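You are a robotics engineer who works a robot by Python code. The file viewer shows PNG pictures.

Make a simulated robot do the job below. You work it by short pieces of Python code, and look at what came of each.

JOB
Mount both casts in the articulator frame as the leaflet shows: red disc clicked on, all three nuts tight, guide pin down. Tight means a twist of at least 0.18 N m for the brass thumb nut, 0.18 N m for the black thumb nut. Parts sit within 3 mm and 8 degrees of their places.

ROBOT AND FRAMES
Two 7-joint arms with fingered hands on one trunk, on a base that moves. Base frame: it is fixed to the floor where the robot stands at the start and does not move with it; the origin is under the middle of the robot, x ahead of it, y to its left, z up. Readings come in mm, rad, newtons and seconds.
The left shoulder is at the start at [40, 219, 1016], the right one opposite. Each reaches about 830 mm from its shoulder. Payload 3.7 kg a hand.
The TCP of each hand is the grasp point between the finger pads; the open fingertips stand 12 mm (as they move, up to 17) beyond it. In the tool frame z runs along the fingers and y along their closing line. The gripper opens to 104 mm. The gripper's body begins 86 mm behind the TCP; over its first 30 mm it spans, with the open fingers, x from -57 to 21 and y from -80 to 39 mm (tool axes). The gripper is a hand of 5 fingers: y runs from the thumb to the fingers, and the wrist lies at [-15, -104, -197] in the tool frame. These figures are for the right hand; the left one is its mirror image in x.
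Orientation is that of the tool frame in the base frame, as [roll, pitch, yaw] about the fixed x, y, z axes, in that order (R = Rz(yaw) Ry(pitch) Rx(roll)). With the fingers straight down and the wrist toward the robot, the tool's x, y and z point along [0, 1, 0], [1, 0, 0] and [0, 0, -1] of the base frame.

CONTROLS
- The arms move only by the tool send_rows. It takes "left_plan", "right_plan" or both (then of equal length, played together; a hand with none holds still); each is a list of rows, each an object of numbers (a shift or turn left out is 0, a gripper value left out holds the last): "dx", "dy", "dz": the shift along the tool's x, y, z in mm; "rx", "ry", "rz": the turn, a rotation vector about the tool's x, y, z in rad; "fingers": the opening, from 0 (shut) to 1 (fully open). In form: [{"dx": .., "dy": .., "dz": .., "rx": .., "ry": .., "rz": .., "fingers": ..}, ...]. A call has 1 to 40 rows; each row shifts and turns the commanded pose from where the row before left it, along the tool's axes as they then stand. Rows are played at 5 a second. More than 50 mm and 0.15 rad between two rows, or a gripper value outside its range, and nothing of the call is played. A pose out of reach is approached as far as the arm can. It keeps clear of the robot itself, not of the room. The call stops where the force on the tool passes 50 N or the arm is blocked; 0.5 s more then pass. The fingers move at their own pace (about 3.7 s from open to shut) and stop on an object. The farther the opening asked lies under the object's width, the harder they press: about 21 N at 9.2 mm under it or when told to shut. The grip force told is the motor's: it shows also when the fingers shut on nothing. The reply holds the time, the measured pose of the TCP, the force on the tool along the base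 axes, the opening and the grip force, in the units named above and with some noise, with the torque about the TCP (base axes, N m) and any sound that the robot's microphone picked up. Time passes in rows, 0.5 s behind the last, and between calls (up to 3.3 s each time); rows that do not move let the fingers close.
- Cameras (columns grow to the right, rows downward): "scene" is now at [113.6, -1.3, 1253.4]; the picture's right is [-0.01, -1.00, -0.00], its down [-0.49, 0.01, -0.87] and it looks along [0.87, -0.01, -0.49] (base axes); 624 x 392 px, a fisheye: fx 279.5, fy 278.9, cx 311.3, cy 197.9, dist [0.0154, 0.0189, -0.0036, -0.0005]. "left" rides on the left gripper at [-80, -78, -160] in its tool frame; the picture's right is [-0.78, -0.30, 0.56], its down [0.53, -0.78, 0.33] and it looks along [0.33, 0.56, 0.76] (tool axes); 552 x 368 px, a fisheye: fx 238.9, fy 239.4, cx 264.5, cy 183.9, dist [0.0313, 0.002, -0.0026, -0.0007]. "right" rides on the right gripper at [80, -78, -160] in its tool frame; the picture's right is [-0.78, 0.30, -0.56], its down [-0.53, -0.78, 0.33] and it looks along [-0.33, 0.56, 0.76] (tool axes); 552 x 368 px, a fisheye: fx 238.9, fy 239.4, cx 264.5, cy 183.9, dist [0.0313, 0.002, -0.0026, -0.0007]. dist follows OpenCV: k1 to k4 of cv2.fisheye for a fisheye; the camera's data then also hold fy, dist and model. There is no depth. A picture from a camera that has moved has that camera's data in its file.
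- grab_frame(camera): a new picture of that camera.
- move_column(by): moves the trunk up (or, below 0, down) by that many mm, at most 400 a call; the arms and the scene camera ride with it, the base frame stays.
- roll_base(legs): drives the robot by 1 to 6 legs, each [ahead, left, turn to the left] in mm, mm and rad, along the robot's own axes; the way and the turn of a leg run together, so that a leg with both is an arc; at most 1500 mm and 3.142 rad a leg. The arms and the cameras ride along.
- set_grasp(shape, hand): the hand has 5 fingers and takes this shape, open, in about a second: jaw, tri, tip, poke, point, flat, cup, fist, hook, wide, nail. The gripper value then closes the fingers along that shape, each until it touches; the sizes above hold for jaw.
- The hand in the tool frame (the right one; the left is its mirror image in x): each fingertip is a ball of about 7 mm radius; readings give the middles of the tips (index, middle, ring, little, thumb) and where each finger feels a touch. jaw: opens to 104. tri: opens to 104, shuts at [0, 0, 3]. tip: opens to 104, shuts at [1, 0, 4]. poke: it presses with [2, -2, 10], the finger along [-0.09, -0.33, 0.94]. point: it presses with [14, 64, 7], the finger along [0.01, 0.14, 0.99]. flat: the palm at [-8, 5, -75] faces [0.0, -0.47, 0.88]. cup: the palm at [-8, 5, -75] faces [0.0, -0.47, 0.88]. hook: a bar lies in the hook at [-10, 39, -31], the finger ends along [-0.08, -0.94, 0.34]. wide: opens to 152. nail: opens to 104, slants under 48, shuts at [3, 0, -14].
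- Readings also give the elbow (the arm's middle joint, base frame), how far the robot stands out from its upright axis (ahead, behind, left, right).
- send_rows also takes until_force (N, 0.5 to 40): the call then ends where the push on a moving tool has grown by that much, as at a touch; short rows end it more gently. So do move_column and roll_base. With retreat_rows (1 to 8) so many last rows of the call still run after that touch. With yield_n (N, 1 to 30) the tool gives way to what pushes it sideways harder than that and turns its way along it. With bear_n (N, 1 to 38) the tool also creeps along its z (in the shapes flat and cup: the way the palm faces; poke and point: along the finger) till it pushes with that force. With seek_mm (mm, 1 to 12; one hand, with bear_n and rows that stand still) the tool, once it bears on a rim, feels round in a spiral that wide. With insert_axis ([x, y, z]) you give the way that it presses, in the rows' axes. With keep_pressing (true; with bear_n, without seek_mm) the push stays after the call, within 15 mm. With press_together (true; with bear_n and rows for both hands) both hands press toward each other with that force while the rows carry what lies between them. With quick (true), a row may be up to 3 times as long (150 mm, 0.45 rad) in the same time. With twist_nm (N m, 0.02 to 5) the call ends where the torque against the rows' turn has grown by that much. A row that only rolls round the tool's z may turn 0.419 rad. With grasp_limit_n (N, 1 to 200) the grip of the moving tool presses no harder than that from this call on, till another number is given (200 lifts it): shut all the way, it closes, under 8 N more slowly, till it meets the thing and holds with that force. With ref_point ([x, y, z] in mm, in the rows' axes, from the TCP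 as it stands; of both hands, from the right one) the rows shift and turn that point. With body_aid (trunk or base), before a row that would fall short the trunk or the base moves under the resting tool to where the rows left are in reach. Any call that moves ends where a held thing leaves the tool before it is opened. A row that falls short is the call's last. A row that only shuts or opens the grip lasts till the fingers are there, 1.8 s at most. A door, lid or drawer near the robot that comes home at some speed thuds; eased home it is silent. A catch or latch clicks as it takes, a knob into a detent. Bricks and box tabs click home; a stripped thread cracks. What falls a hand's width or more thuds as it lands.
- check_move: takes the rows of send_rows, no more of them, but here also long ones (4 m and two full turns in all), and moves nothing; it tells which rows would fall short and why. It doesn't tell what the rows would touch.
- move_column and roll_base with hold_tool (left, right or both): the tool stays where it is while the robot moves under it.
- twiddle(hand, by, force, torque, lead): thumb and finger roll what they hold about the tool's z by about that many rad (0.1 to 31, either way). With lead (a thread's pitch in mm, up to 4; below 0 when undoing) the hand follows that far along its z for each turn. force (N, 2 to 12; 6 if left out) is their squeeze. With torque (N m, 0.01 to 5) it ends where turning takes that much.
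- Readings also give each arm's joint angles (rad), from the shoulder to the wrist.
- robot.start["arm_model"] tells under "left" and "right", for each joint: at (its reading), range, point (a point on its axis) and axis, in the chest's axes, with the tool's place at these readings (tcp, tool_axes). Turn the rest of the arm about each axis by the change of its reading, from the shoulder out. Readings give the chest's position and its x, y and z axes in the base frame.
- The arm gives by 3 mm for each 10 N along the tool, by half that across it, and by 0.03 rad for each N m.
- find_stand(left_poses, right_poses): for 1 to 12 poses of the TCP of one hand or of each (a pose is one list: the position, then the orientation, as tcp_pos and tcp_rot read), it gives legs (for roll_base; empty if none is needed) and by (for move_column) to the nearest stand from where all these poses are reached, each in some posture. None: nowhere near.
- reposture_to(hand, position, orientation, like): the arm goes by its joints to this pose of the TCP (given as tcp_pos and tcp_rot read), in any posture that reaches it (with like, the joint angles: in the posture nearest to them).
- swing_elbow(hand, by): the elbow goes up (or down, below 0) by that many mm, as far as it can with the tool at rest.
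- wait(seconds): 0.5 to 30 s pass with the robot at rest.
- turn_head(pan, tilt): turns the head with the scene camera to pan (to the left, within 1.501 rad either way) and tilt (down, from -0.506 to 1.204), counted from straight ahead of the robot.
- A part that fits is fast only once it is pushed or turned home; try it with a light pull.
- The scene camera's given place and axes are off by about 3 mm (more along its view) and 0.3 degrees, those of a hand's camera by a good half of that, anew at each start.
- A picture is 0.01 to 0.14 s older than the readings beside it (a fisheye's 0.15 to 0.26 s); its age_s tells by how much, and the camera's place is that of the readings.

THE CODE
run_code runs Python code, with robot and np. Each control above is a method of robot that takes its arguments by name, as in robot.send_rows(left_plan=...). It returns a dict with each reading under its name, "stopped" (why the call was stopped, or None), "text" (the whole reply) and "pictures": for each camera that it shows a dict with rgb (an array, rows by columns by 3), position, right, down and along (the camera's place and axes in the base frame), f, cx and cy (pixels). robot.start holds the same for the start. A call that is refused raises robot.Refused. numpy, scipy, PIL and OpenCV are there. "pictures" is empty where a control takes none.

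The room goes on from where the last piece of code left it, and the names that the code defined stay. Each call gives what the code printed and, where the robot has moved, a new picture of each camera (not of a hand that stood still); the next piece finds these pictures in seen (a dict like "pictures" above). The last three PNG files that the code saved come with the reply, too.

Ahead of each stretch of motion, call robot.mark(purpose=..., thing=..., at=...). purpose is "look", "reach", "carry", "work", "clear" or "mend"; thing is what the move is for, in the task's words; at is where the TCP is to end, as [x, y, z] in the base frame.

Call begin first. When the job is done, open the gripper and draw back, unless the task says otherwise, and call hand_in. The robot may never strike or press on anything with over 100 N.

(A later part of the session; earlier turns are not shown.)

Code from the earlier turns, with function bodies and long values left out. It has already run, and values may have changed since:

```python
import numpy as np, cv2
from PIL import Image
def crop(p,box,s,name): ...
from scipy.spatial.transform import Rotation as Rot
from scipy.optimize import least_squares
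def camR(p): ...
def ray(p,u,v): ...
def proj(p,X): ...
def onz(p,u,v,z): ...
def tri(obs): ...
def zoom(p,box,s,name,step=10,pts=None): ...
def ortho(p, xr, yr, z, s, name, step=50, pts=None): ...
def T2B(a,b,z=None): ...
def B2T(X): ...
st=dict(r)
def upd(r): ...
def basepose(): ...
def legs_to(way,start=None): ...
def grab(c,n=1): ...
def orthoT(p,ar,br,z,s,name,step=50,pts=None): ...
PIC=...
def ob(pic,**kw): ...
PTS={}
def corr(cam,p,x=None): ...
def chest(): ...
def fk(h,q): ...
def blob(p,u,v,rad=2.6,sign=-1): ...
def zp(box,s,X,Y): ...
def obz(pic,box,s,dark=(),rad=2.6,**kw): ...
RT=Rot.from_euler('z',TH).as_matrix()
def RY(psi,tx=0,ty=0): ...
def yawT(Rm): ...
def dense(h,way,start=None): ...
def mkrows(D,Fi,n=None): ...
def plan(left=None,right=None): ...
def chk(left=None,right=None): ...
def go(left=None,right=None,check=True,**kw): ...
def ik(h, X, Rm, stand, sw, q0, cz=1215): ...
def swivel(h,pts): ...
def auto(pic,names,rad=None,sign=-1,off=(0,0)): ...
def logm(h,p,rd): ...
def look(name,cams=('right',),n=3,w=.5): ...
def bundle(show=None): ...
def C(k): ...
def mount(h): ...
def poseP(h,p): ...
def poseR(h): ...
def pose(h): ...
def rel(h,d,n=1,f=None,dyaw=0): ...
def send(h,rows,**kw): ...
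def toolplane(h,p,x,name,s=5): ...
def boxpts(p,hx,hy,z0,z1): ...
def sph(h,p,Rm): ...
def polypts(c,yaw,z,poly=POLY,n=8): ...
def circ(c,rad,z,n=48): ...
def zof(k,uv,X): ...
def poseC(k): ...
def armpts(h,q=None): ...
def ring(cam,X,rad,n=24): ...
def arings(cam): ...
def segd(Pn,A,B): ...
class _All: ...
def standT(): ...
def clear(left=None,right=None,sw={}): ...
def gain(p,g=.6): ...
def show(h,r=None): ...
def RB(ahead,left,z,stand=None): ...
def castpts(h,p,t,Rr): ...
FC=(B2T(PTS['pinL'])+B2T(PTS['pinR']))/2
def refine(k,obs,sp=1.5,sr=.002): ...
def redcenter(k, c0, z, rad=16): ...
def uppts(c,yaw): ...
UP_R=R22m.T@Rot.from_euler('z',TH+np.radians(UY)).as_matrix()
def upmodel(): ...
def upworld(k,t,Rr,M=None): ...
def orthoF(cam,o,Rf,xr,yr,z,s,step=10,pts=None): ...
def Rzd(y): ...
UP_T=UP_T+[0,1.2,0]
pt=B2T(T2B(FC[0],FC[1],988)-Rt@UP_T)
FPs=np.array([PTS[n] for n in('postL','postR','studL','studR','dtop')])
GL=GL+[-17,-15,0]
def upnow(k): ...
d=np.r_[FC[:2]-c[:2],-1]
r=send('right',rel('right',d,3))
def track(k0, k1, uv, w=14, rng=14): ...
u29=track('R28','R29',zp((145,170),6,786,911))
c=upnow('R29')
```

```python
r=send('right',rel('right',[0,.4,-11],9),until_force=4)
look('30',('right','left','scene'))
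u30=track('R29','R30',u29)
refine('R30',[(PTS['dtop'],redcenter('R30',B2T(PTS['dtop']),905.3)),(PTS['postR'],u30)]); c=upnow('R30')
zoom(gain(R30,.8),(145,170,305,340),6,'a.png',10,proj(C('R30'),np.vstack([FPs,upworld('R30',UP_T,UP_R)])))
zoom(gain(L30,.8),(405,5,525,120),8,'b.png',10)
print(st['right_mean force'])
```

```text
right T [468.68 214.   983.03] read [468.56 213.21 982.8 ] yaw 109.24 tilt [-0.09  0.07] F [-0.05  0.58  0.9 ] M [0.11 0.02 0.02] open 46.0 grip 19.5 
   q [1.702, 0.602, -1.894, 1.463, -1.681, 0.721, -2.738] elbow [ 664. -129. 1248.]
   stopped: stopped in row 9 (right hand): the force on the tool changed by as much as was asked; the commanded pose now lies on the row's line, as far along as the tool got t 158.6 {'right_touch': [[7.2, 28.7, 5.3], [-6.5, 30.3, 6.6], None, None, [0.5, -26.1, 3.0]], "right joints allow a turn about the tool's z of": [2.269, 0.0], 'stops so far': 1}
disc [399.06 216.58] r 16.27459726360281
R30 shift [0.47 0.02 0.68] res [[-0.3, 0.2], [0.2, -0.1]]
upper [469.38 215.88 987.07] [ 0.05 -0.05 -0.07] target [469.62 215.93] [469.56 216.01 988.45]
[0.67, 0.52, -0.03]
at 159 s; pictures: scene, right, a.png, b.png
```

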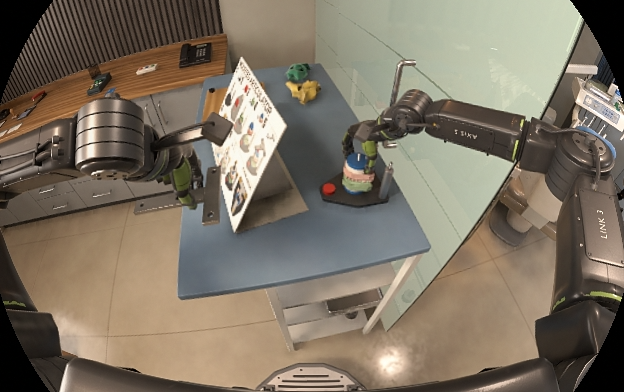

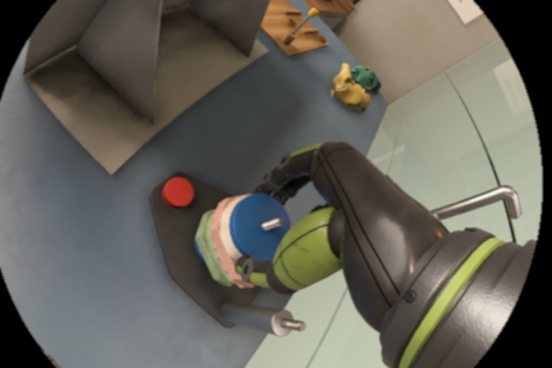

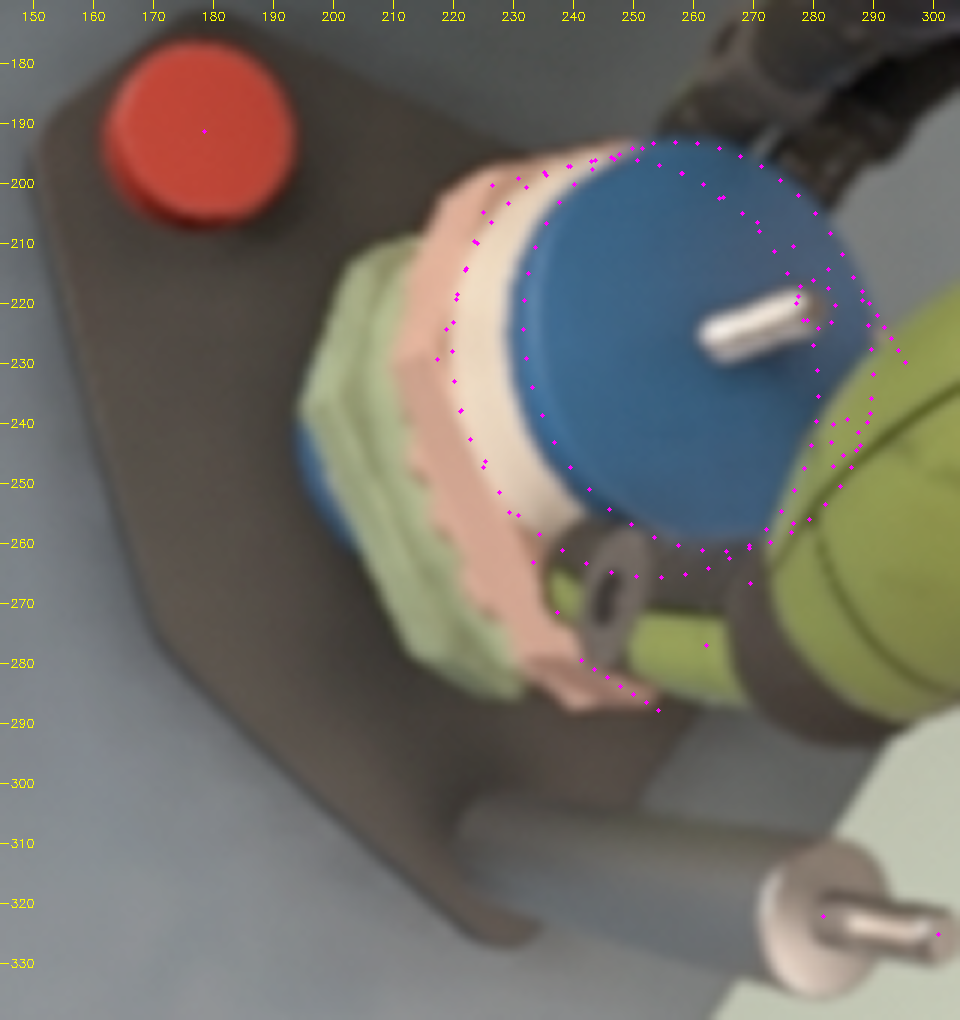

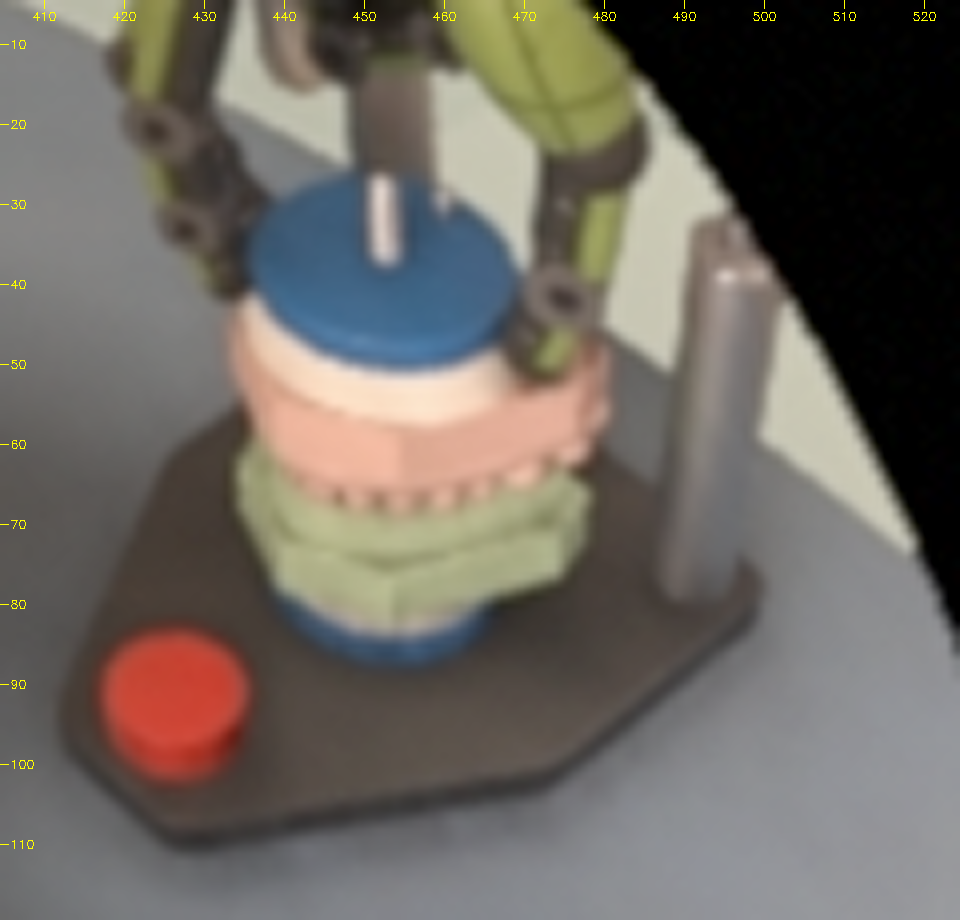

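```python
robot.mark(purpose="clear",thing="pink upper cast",at=T2B(*RB(365,-265,1100)).tolist())
r=send('right',[{'fingers':.45},{'fingers':.55},{'fingers':.68},{}])
look('31',('right',),w=0)
zoom(gain(R31,.8),(145,170,315,340),6,'a.png',10,proj(C('R31'),upworld('R31',UP_T,UP_R)))
p=B2T(pose('right')[0]); hd=standT()[2]
wr=[(p+[0,0,55],None,90),(p+[-10,-90,100],None,180),(RB(365,-265,1100),RY(hd+20),200)]
if clear(None,wr)>25: r=go(None,wr)
look('32',('right','left','scene'))
zoom(gain(L32,.8),(405,5,525,120),8,'b.png',10)
```

```text
right T [468.98 213.58 982.87] read [468.85 212.8  982.7 ] yaw 109.22 tilt [0.02 0.08] F [-0.5   0.01  0.1 ] M [-0.02 -0.01 -0.02] open 73.1 grip 0.1 
   q [1.702, 0.602, -1.894, 1.461, -1.679, 0.723, -2.74] elbow [ 664. -129. 1248.]
   stopped: None t 160.6 {'right_mean force': [-0.03, 0.15, 0.1], "right joints allow a turn about the tool's z of": [2.269, 0.0], 'stops so far': 1}
clearance {'left-leaf': (127, 1.0), 'left-glass': (455, 0.0), 'right-leaf': (121, 0.08), 'right-glass': (31, 0.05), 'hh': (174, 0.54)} swivel {'left': 93, 'right': 105}
right T [ 560.3   -51.47 1099.3 ] read [ 560.15  -50.09 1099.4 ] yaw 97.31 tilt [ 0.12 -0.11] F [-0.4   1.07  0.5 ] M [ 0.03 -0.02  0.04] open 73.1 grip 0.0 
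   q [2.121, 1.475, -1.796, 2.391, -1.662, 1.215, -2.525] elbow [ 758. -383. 1239.]
   stopped: None t 164.4 {"right joints allow a turn about the tool's z of": [5.76, -0.175], 'stops so far': 1}
at 165 s; pictures: scene, right, a.png, b.png
```

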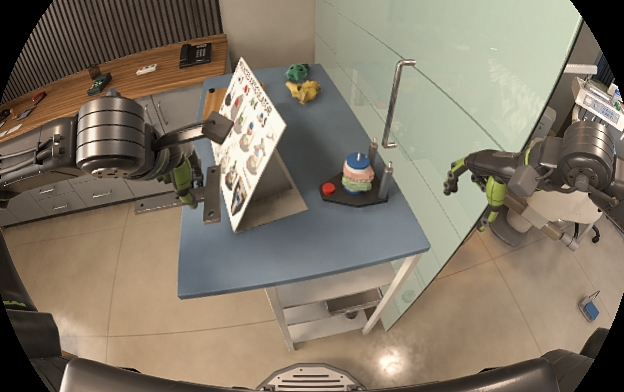

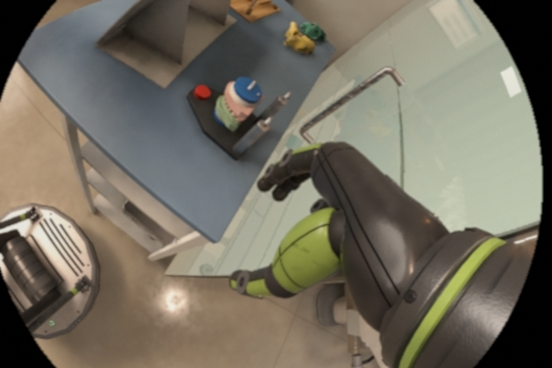

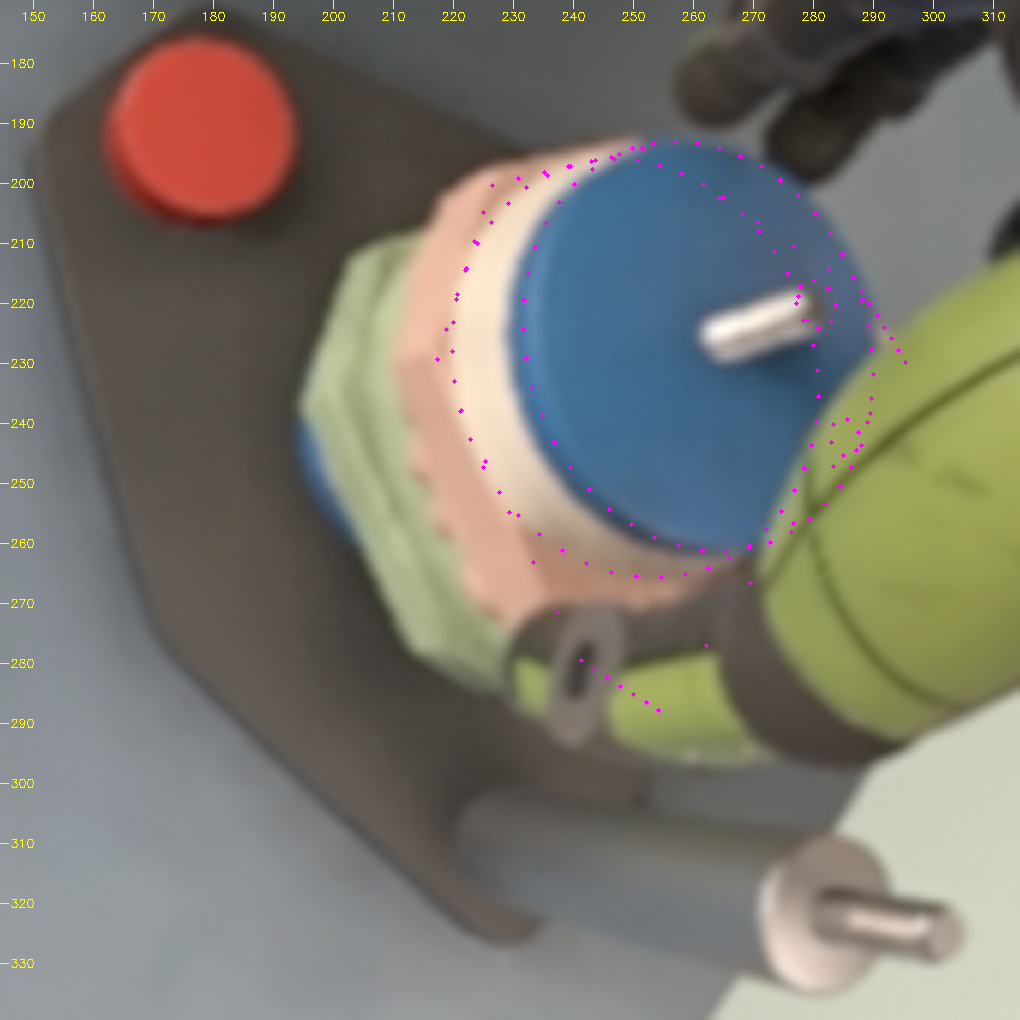

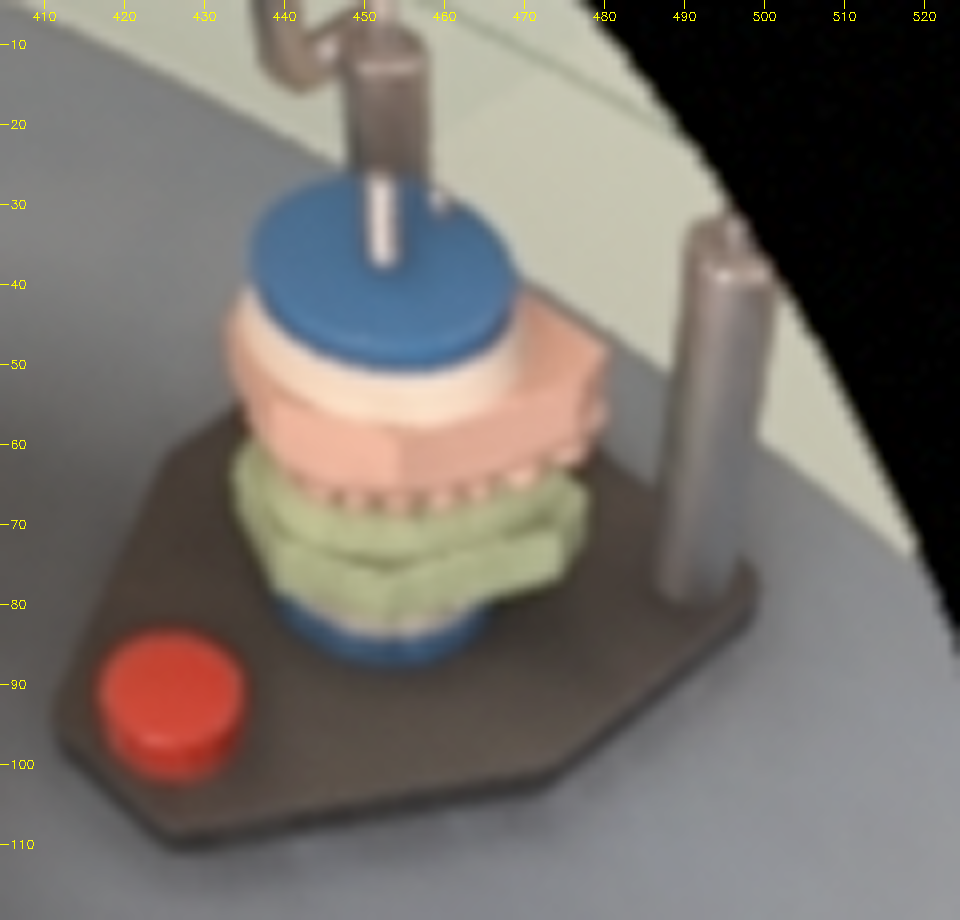

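```python
p0,Rm=poseC('L32'); T_R=np.array([[-1,0,0],[0,1,0],[0,0,-1.]]); T_T=np.array([-33.,1,0])
im=orthoF(gain(C('L32'),.7),p0+Rm@T_T,Rm@T_R,(-150,25),(-75,75),0,7); Image.fromarray(im).save('a.png')
zoom(gain(S32,.8),(125,155,235,235),9,'b.png',10)
zoom(gain(R32,.8),(180,60,305,170),8,'c.png',10,proj(C('R32'),FPs))
```

```text
at 165 s; pictures: a.png, b.png, c.png
```

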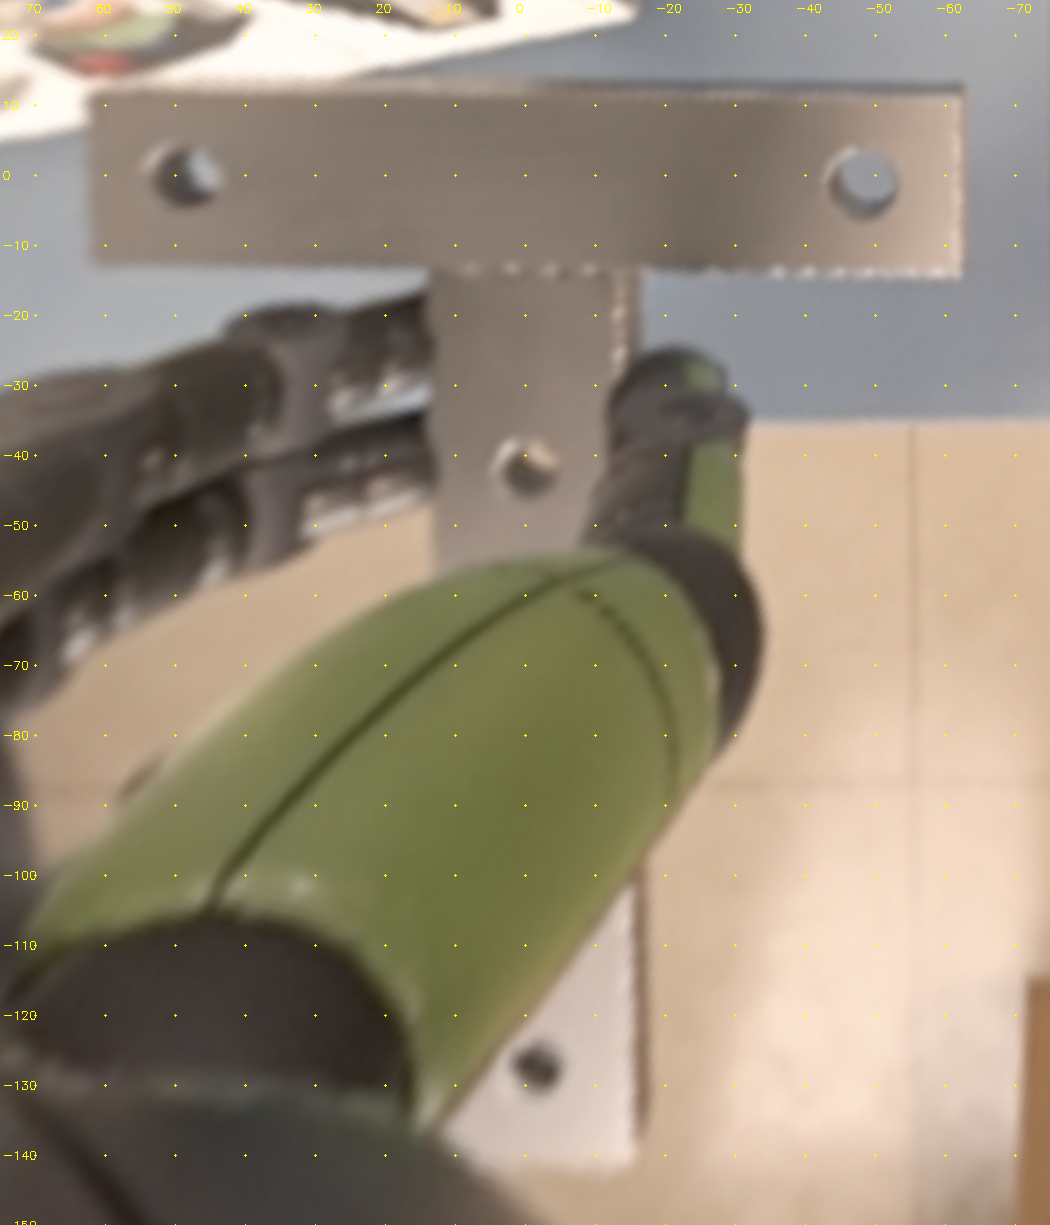

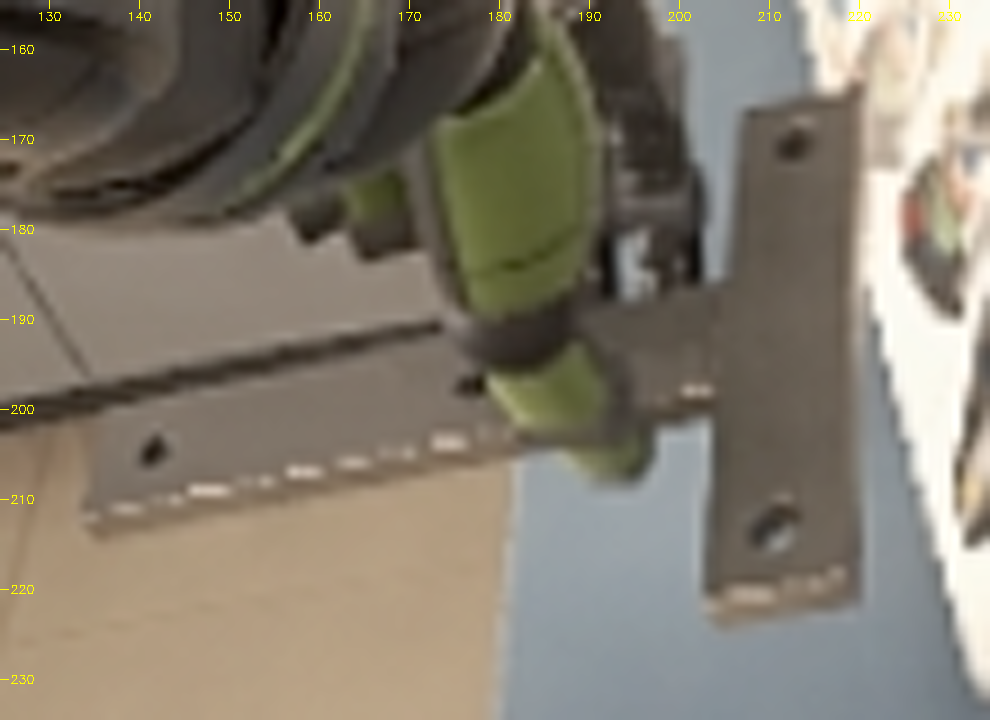

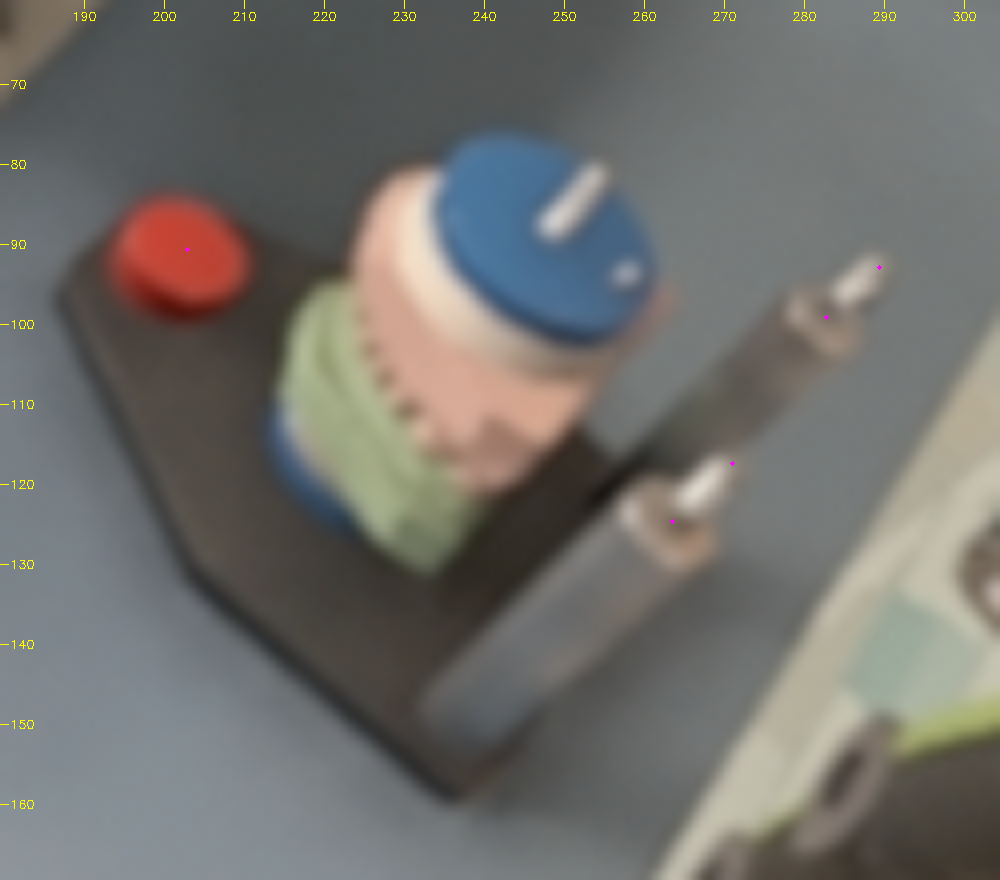

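```python
TM=np.array([[0,48,0],[0,-48,0],[-42,0,0],[-132,0,0],[13,62.2,0],[13,-62.2,0],[-13,-62.2,0],[-13,62.2,0.]])
seenT=np.array([[-.1,48.7],[-1.1,-48.3],[-41.7,-.3],[-127.3,-1.7],[12.6,62.2],[12.4,-62.7],[-14.6,-62.5],[-12.7,62]])
uvT=proj(C('L32'),np.c_[seenT,np.zeros(8)]@(Rm@T_R).T+p0+Rm@T_T)
uvS=np.array([zp((125,155),9,*q) for q in [(792,146),(777,528),(152,451)]])
def f(x):
    Rr=T_R@Rot.from_rotvec(x[3:6]).as_matrix(); W=(TM@Rr.T+T_T+x[:3])@Rm.T+p0
    return np.r_[(proj(C('L32'),W)-uvT).ravel()/.35,(proj(C('S32'),W[[0,1,3]]+x[6:])-uvS).ravel()/.3,x[6:]/1.5,(x[2]-33*x[4])/1.0*0]
s=least_squares(f,np.zeros(9)); print(s.x[:3],np.degrees(s.x[3:6]),s.x[6:],s.fun.round(1)); print(np.sqrt(np.diag(np.linalg.inv(s.jac.T@s.jac)))*[1,1,1,57,57,57,1,1,1])
T_R2=T_R@Rot.from_rotvec(s.x[3:6]).as_matrix(); T_T2=T_T+s.x[:3]
PM=(B2T(PTS['postL'])+B2T(PTS['postR']))/2; e=B2T(PTS['postL'])-B2T(PTS['postR']); print(PM,np.degrees(np.arctan2(-e[0],e[1])))
Rt=Rzd(-.1)@T_R2.T; pt=B2T(T2B(PM[0],PM[1],996.5)-Rt@T_T2); print(pt,yawT(Rt),np.degrees(Rot.from_matrix(RY(yawT(Rt)).T@Rt).as_rotvec()))
robot.mark(purpose="carry",thing="T arm of the frame",at=T2B(*pt).tolist())
r=upd(robot.roll_base(legs=legs_to([(246,-338,73)]),hold_tool='right')); print(r['stopped'],standT()); show('right',r); show('left')
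p=B2T(pose('left')[0])
wl=[((330,60,1075),RY(88),170),((pt[0]-10,110,1050),Rt,170),(pt+[0,0,42],None,130),(pt+[0,0,32],None,50)]
clear(wl); chk(wl+[(pt,None,50)])
```

```text
[ 0.09 -0.6  -1.57] [-0.64 -2.46 -0.33] [-0.95  0.65 -0.34] [ 0.5  1.1  0.2 -0.6 -0.4  0.9 -0.2  0.6  0.3 -2.  -2.1  0.4  1.9 -0.6
 -0.3  0.3  1.8  0.1 -1.  -0.2 -0.5  0.1 -0.6  0.4 -0.2 -0. ]
[0.2  0.17 0.5  0.33 0.2  0.11 0.39 0.92 0.9 ]
[531.56 216.01 988.45] -0.32551497554658526
[498.62 215.49 996.34] 90.215619820252 [-0.65  2.46 -0.01]
None (np.float64(245.41836572538028), np.float64(-338.5021207683691), np.float64(72.72766512447735))
right T [ 560.86  -49.64 1099.53] read [ 560.33  -49.83 1099.4 ] yaw 97.46 tilt [-0.23 -0.01] F [-0.22 -0.9   0.4 ] M [ 0.01 -0.03  0.02] open 73.1 grip 0.0 
   q [2.159, 1.318, -1.861, 2.416, -1.688, 1.145, -2.403] elbow [ 780. -372. 1268.]
   stopped: None t 166.7 {'stops so far': 1}
left T [ 179.79   85.4  1108.02] read [ 179.3    85.57 1108.8 ] yaw 84.45 tilt [-0.15 -0.21] F [ 0.06 -0.08 -1.9 ] M [-0.02 -0.04  0.03] open 22.8 grip 20.7 
   q [1.923, 0.977, -1.564, 2.412, 1.274, -1.655, 1.604] elbow [-137.   14. 1287.]
clearance {'left-leaf': (24, 0.23), 'left-glass': (68, 0.9), 'right-leaf': (296, 1.0), 'right-glass': (57, 0.0), 'hh': (19, 0.59)} swivel {'left': 93, 'right': 90}
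20 rows: ['every row is in reach']
at 167 s; pictures: scene, left
```

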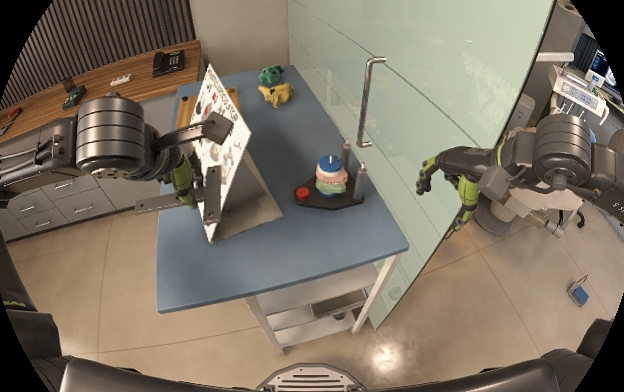

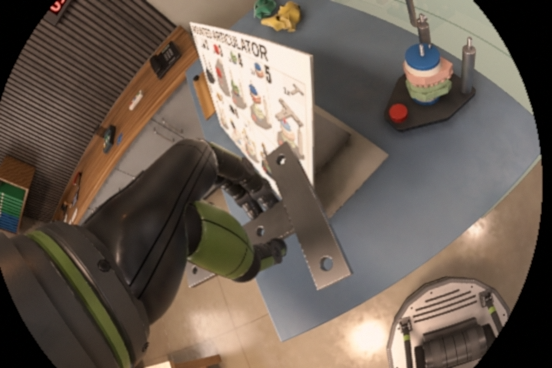

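```python
wl=[((250,48,1095),RY(86),150),((350,55,1075),RY(88),170),((445,190,1050),Rt,170),(pt+[0,0,44],None,120),(pt+[0,0,32],None,50)]
if clear(wl)>25:
    r=go(wl)
    look('33',('left','right','scene'))
    def Tworld(k,M=TM):
        p0,Rm=poseC(k); return (M@T_R2.T+T_T2)@Rm.T+p0
    zoom(gain(L33,.8),(220,125,390,320),6,'a.png',10,proj(C('L33'),np.vstack([FPs,Tworld('L33')])))
    zoom(gain(R33,.8),(180,30,325,170),7,'c.png',10,proj(C('R33'),np.vstack([FPs,Tworld('L33')])))
```

```text
clearance {'left-leaf': (44, 0.28), 'left-glass': (68, 0.92), 'right-leaf': (296, 1.0), 'right-glass': (57, 0.0), 'hh': (68, 0.56)} swivel {'left': 93, 'right': 90}
left T [ 499.83  218.02 1028.  ] read [ 499.35  216.07 1027.2 ] yaw 90.13 tilt [-0.66  2.34] F [-0.13 -0.34 -1.5 ] M [ 0.01 -0.    0.  ] open 22.8 grip 20.9 
   q [1.62, -0.145, -1.621, 0.97, 0.986, -1.491, 1.438] elbow [ 203.   42. 1234.]
   stopped: None t 170.6 {'left_touch': [[-8.3, 14.0, 4.1], [8.7, 15.4, 4.2], None, None, [1.1, -13.2, 3.9]], "left joints allow a turn about the tool's z of": [1.745, -0.349], 'stops so far': 1}
at 171 s; pictures: scene, left, a.png, c.png
```

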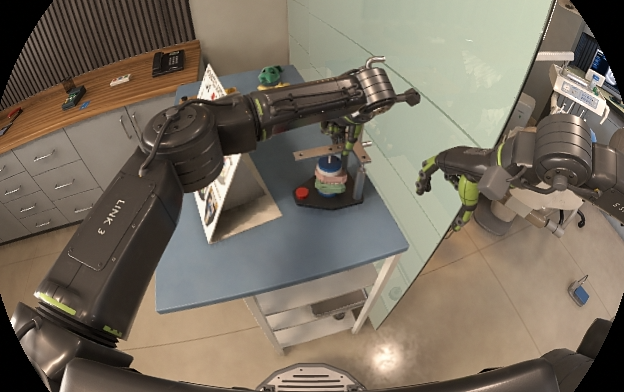

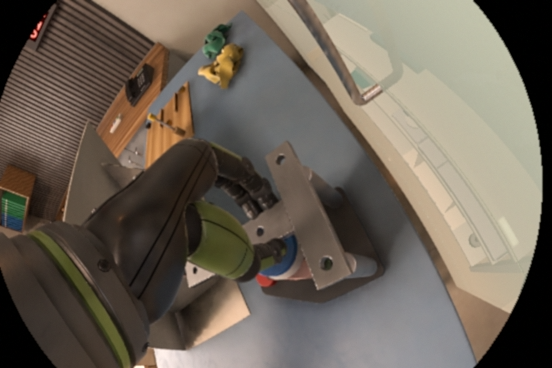

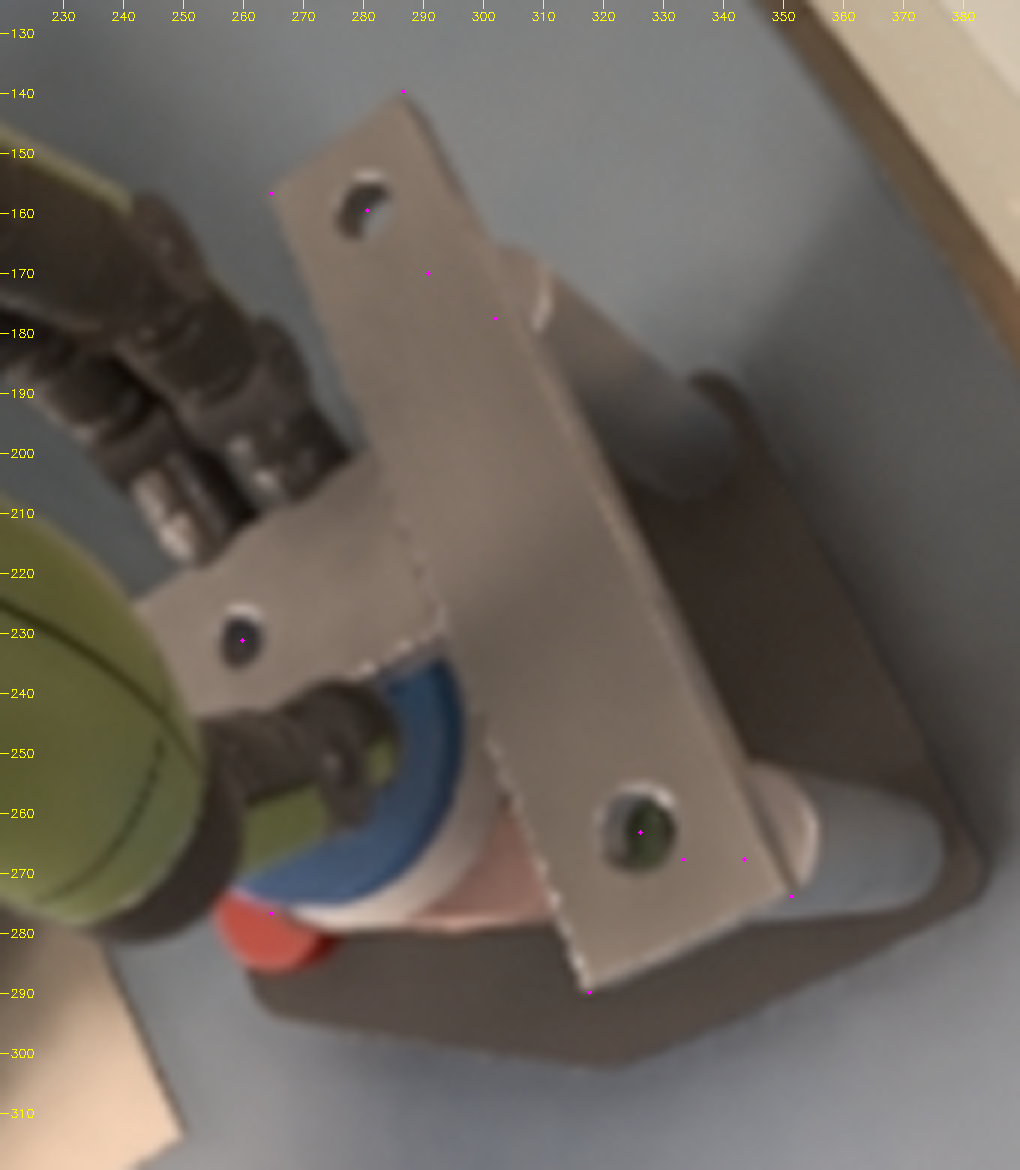

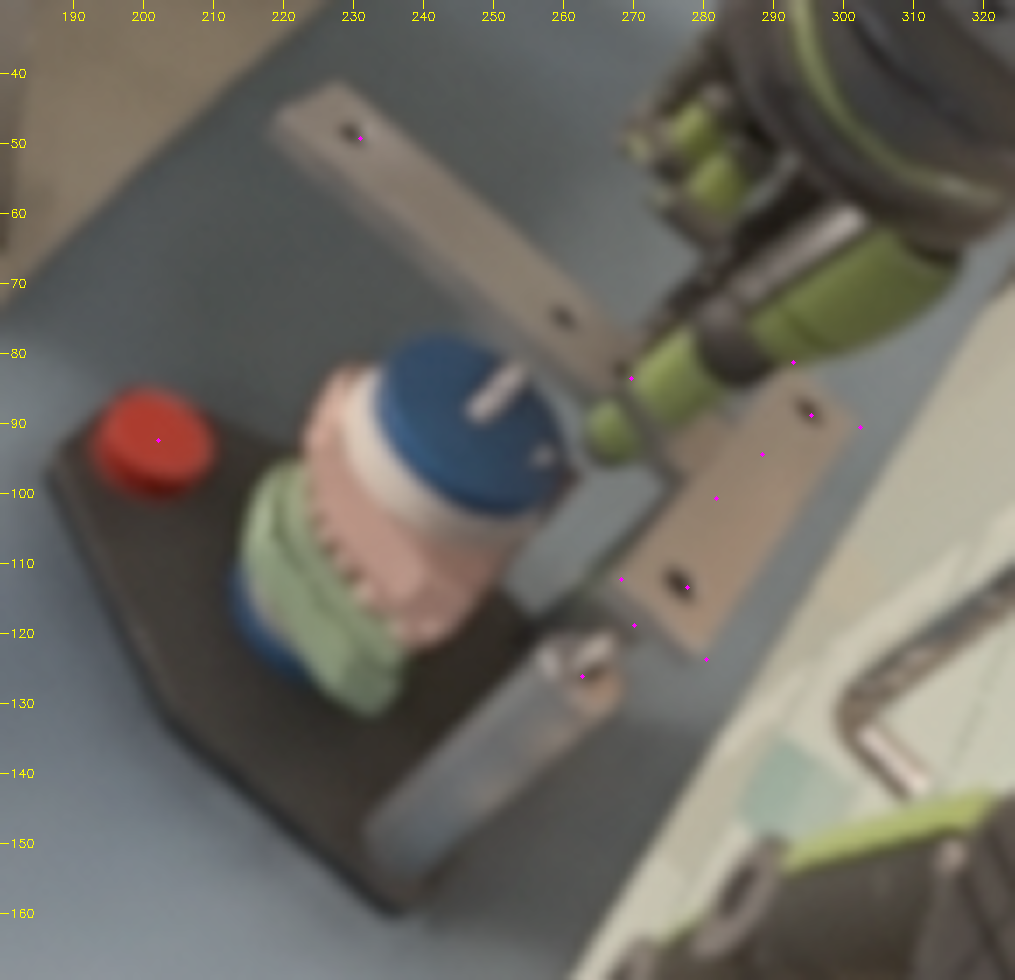

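```python
PL,PR=B2T(PTS['postL']),B2T(PTS['postR'])
def tp(X): return [B2T(x) for x in X]
a=orthoT(gain(C('L33'),.7),(460,560),(140,290),988.4,6,None,10,tp(np.vstack([circ(PL,10,988,24),circ(PR,10,988,24),circ(FC,28,988)])))
b=orthoT(gain(C('L33'),.7),(460,560),(140,290),895,6,None,10,tp(np.vstack([circ(PL,10,988,24),circ(PR,10,988,24)])))
Image.fromarray(np.hstack([a,b])).save('a.png')
print(np.array(tp(Tworld('L33')))[:4],PL,PR)
refine('R33',[(PTS['dtop'],redcenter('R33',B2T(PTS['dtop']),905.3)),(PTS['postR'],zp((180,30),7,580,673))])
print(proj(C('R33'),Tworld('L33'))[[0,1,3]],[blob(R33,*zp((180,30),7,*q),2.8) for q in [(807,409),(679,583),(350,132)]])
```

```text
[[ 532.98  265.9  1028.53]
 [ 532.71  169.9  1028.49]
 [ 490.85  218.02 1028.41]
 [ 400.85  218.27 1028.19]] [531.84 264.1  988.38] [531.29 167.93 988.53]
disc [399.02 216.92] r 16.235163011007558
R33 shift [ 0.49 -0.46  0.08] res [[-0.1, -0.0], [0.1, 0.0]]
[[295.28  88.51]
 [277.45 113.01]
 [230.8   48.97]] [(295.0, 88.24), (276.47, 112.94), (229.44, 48.58)]
at 171 s; pictures: a.png
```

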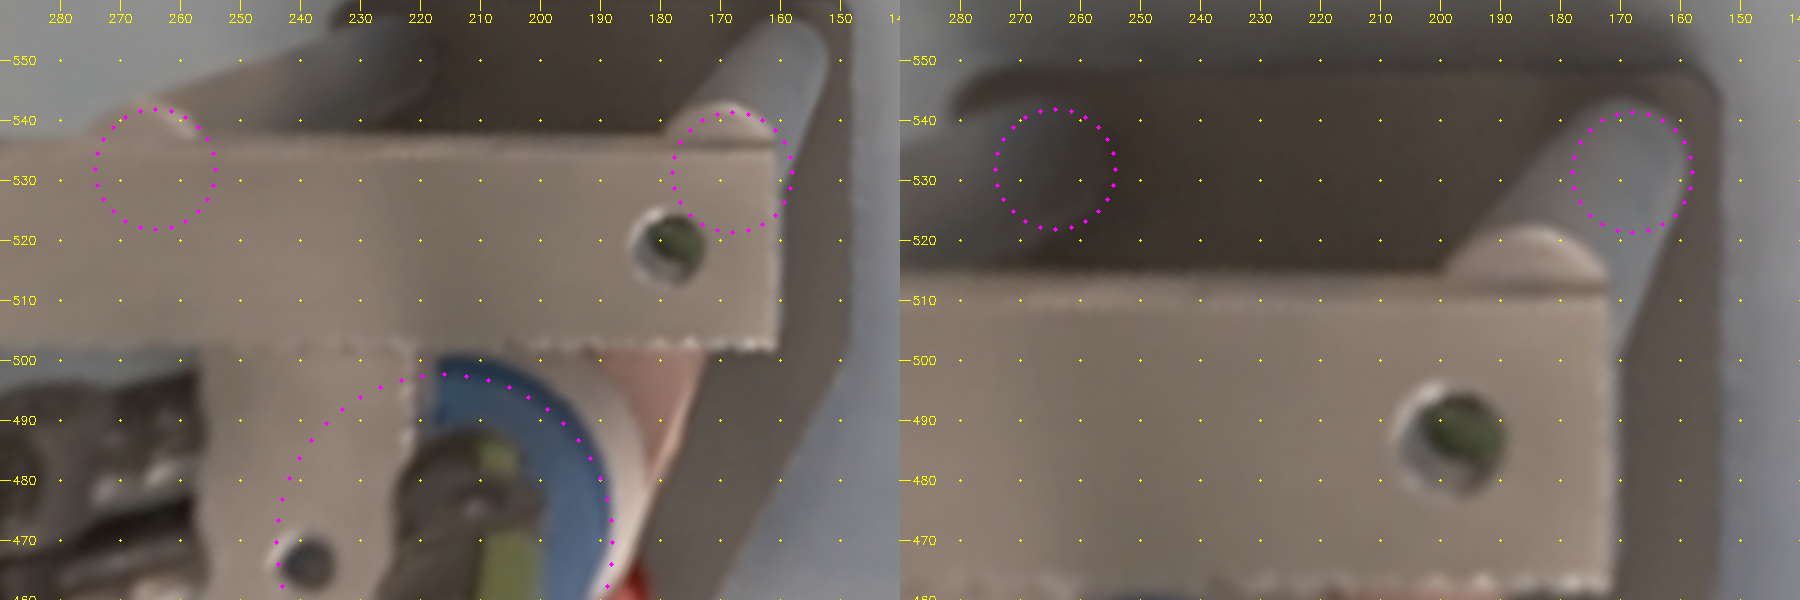

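```python
r=send('left',rel('left',[.3,-.4,-6],2)+rel('left',[0,0,-30],14),until_force=5)
look('34',('left','right'))
zoom(gain(L34,.8),(220,125,390,320),6,'a.png',10,proj(C('L34'),np.vstack([FPs,Tworld('L34')])))
zoom(gain(R34,.8),(180,30,325,170),7,'c.png',10)
```

```text
left T [ 500.02  216.72 1002.02] read [ 498.39  215.87 1002.1 ] yaw 90.16 tilt [-0.79  2.3 ] F [-0.83 -0.22  0.6 ] M [ 0.03 -0.03 -0.01] open 22.9 grip 21.0 
   q [1.571, -0.147, -1.639, 0.967, 0.948, -1.463, 1.459] elbow [ 202.   38. 1214.]
   stopped: stopped in row 15 (left hand): the force on the tool changed by as much as was asked; the commanded pose now lies on the row's line, as far along as the tool got t 174.6 {'left_touch': [[-6.9, 15.3, 4.0], [8.4, 15.1, 4.0], None, None, [2.1, -12.7, 2.8]], "left joints allow a turn about the tool's z of": [1.745, -0.349], 'stops so far': 1}
at 175 s; pictures: scene, left, a.png, c.png
```

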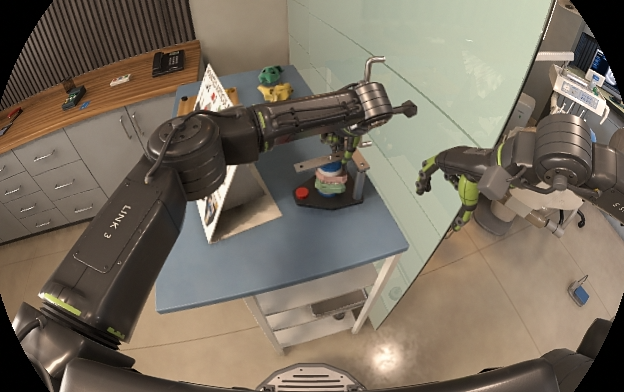

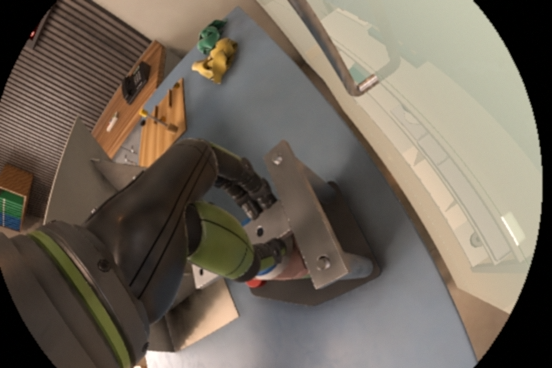

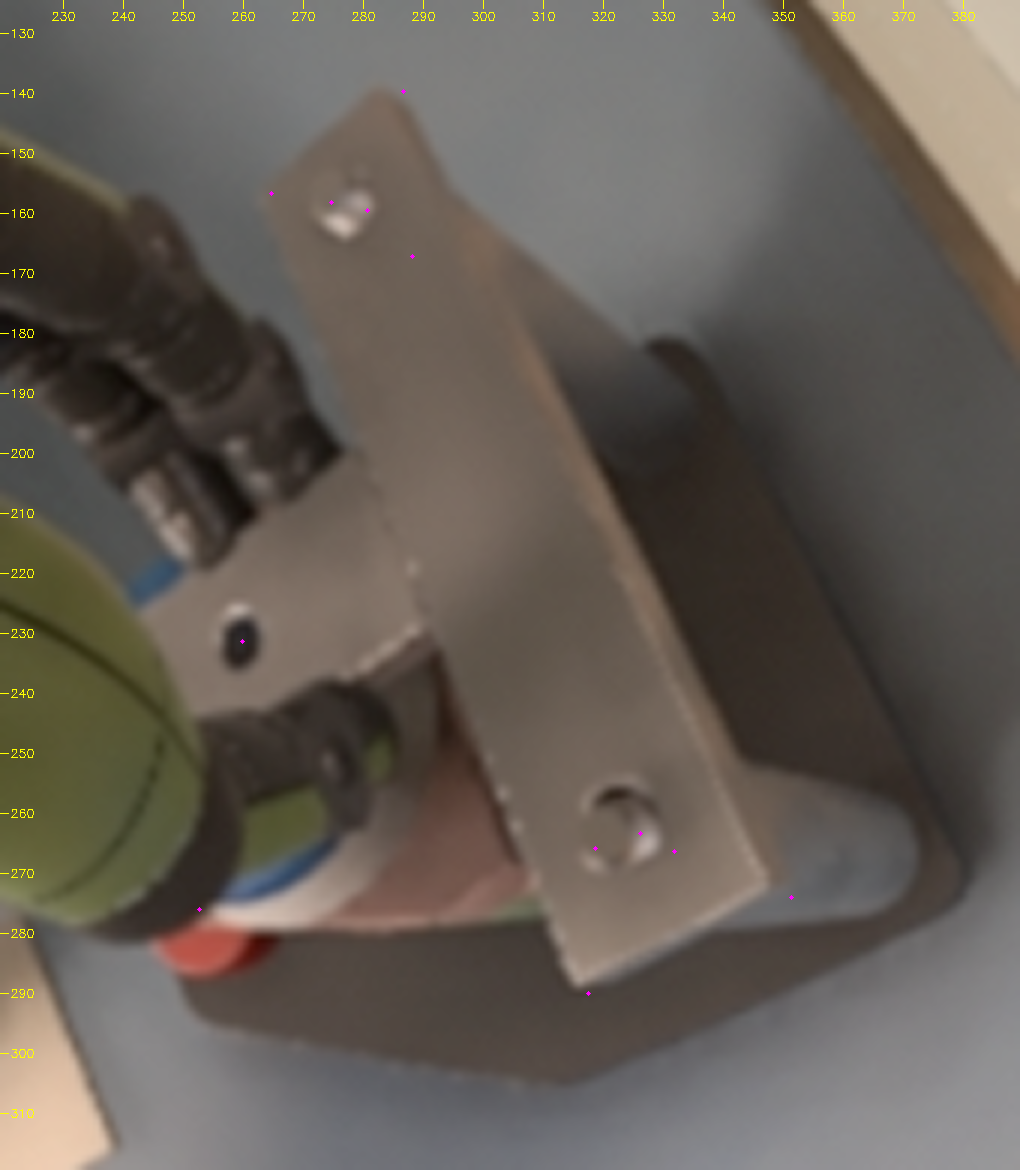

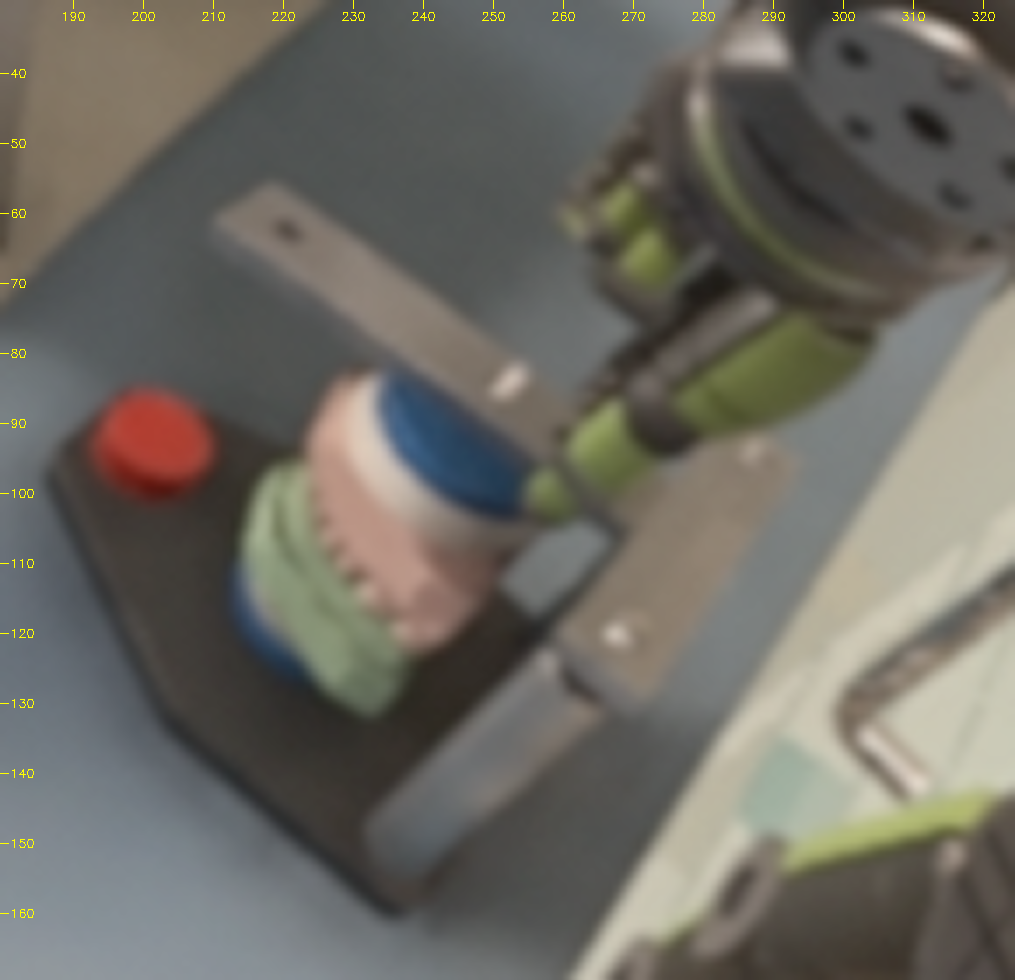

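```python
def fitT(k,uv,idx,k2=None,uv2=None,idx2=None):
    p0,Rm=poseC(k)
    def f(x):
        Rr=T_R2@Rot.from_rotvec(x[3:6]).as_matrix(); W=(TM@Rr.T+T_T2+x[:3])@Rm.T+p0
        o=[(proj(C(k),W[idx])-uv).ravel()/.5,x[6:]/1.5]
        if k2: o.append((proj(C(k2),W[idx2]+x[6:])-uv2).ravel()/.4)
        return np.concatenate(o)
    s=least_squares(f,np.zeros(9)); Rr=T_R2@Rot.from_rotvec(s.x[3:6]).as_matrix(); t=T_T2+s.x[:3]
    print(s.x[:3],np.degrees(s.x[3:6]),s.x[6:],s.fun.round(1)); print('world tilt',np.degrees(Rot.from_matrix(RT.T@Rm@Rr).as_rotvec())); print(np.array(tp((TM@Rr.T+t)@Rm.T+p0))[:4]); return t,Rr
refine('R34',[(PTS['dtop'],redcenter('R34',B2T(PTS['dtop']),905.3))])
uv=np.array([zp((220,125),6,*q) for q in [(240,640),(385,84),(770,888),(577,988),(262,192)]])
uv2=np.array([zp((180,30),7,*q) for q in [(287,232)]])
t3,R3_=fitT('L34',uv,[2,4,5,6,7],'R34',uv2,[3])
look('34',('scene',),w=0)
zoom(gain(S34,.8),(285,130,380,215),11,'b.png',10)
orthoT(gain(C('L34'),.7),(480,560),(140,290),1007,8,'a.png',10);
```

```text
disc [398.99 216.99] r 16.20709695579246
R34 shift [ 0.2  -0.25 -0.3 ] res [[-0.0, 0.0]]
[ 0.93  1.09 -2.3 ] [-0.87 -4.76  0.49] [-1.28  0.08 -0.53] [ 0.6  0.  -0.3  0.   0.5  0.2 -0.7 -0.3 -0.2  0.3 -0.9  0.1 -0.4  0.4
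  0. ]
world tilt [-0.74 -4.91  0.35]
[[ 531.82  266.21 1003.87]
 [ 532.35  170.22 1005.13]
 [ 490.24  217.94 1000.91]
 [ 400.57  217.34  993.21]]
at 175 s; pictures: b.png, a.png
```

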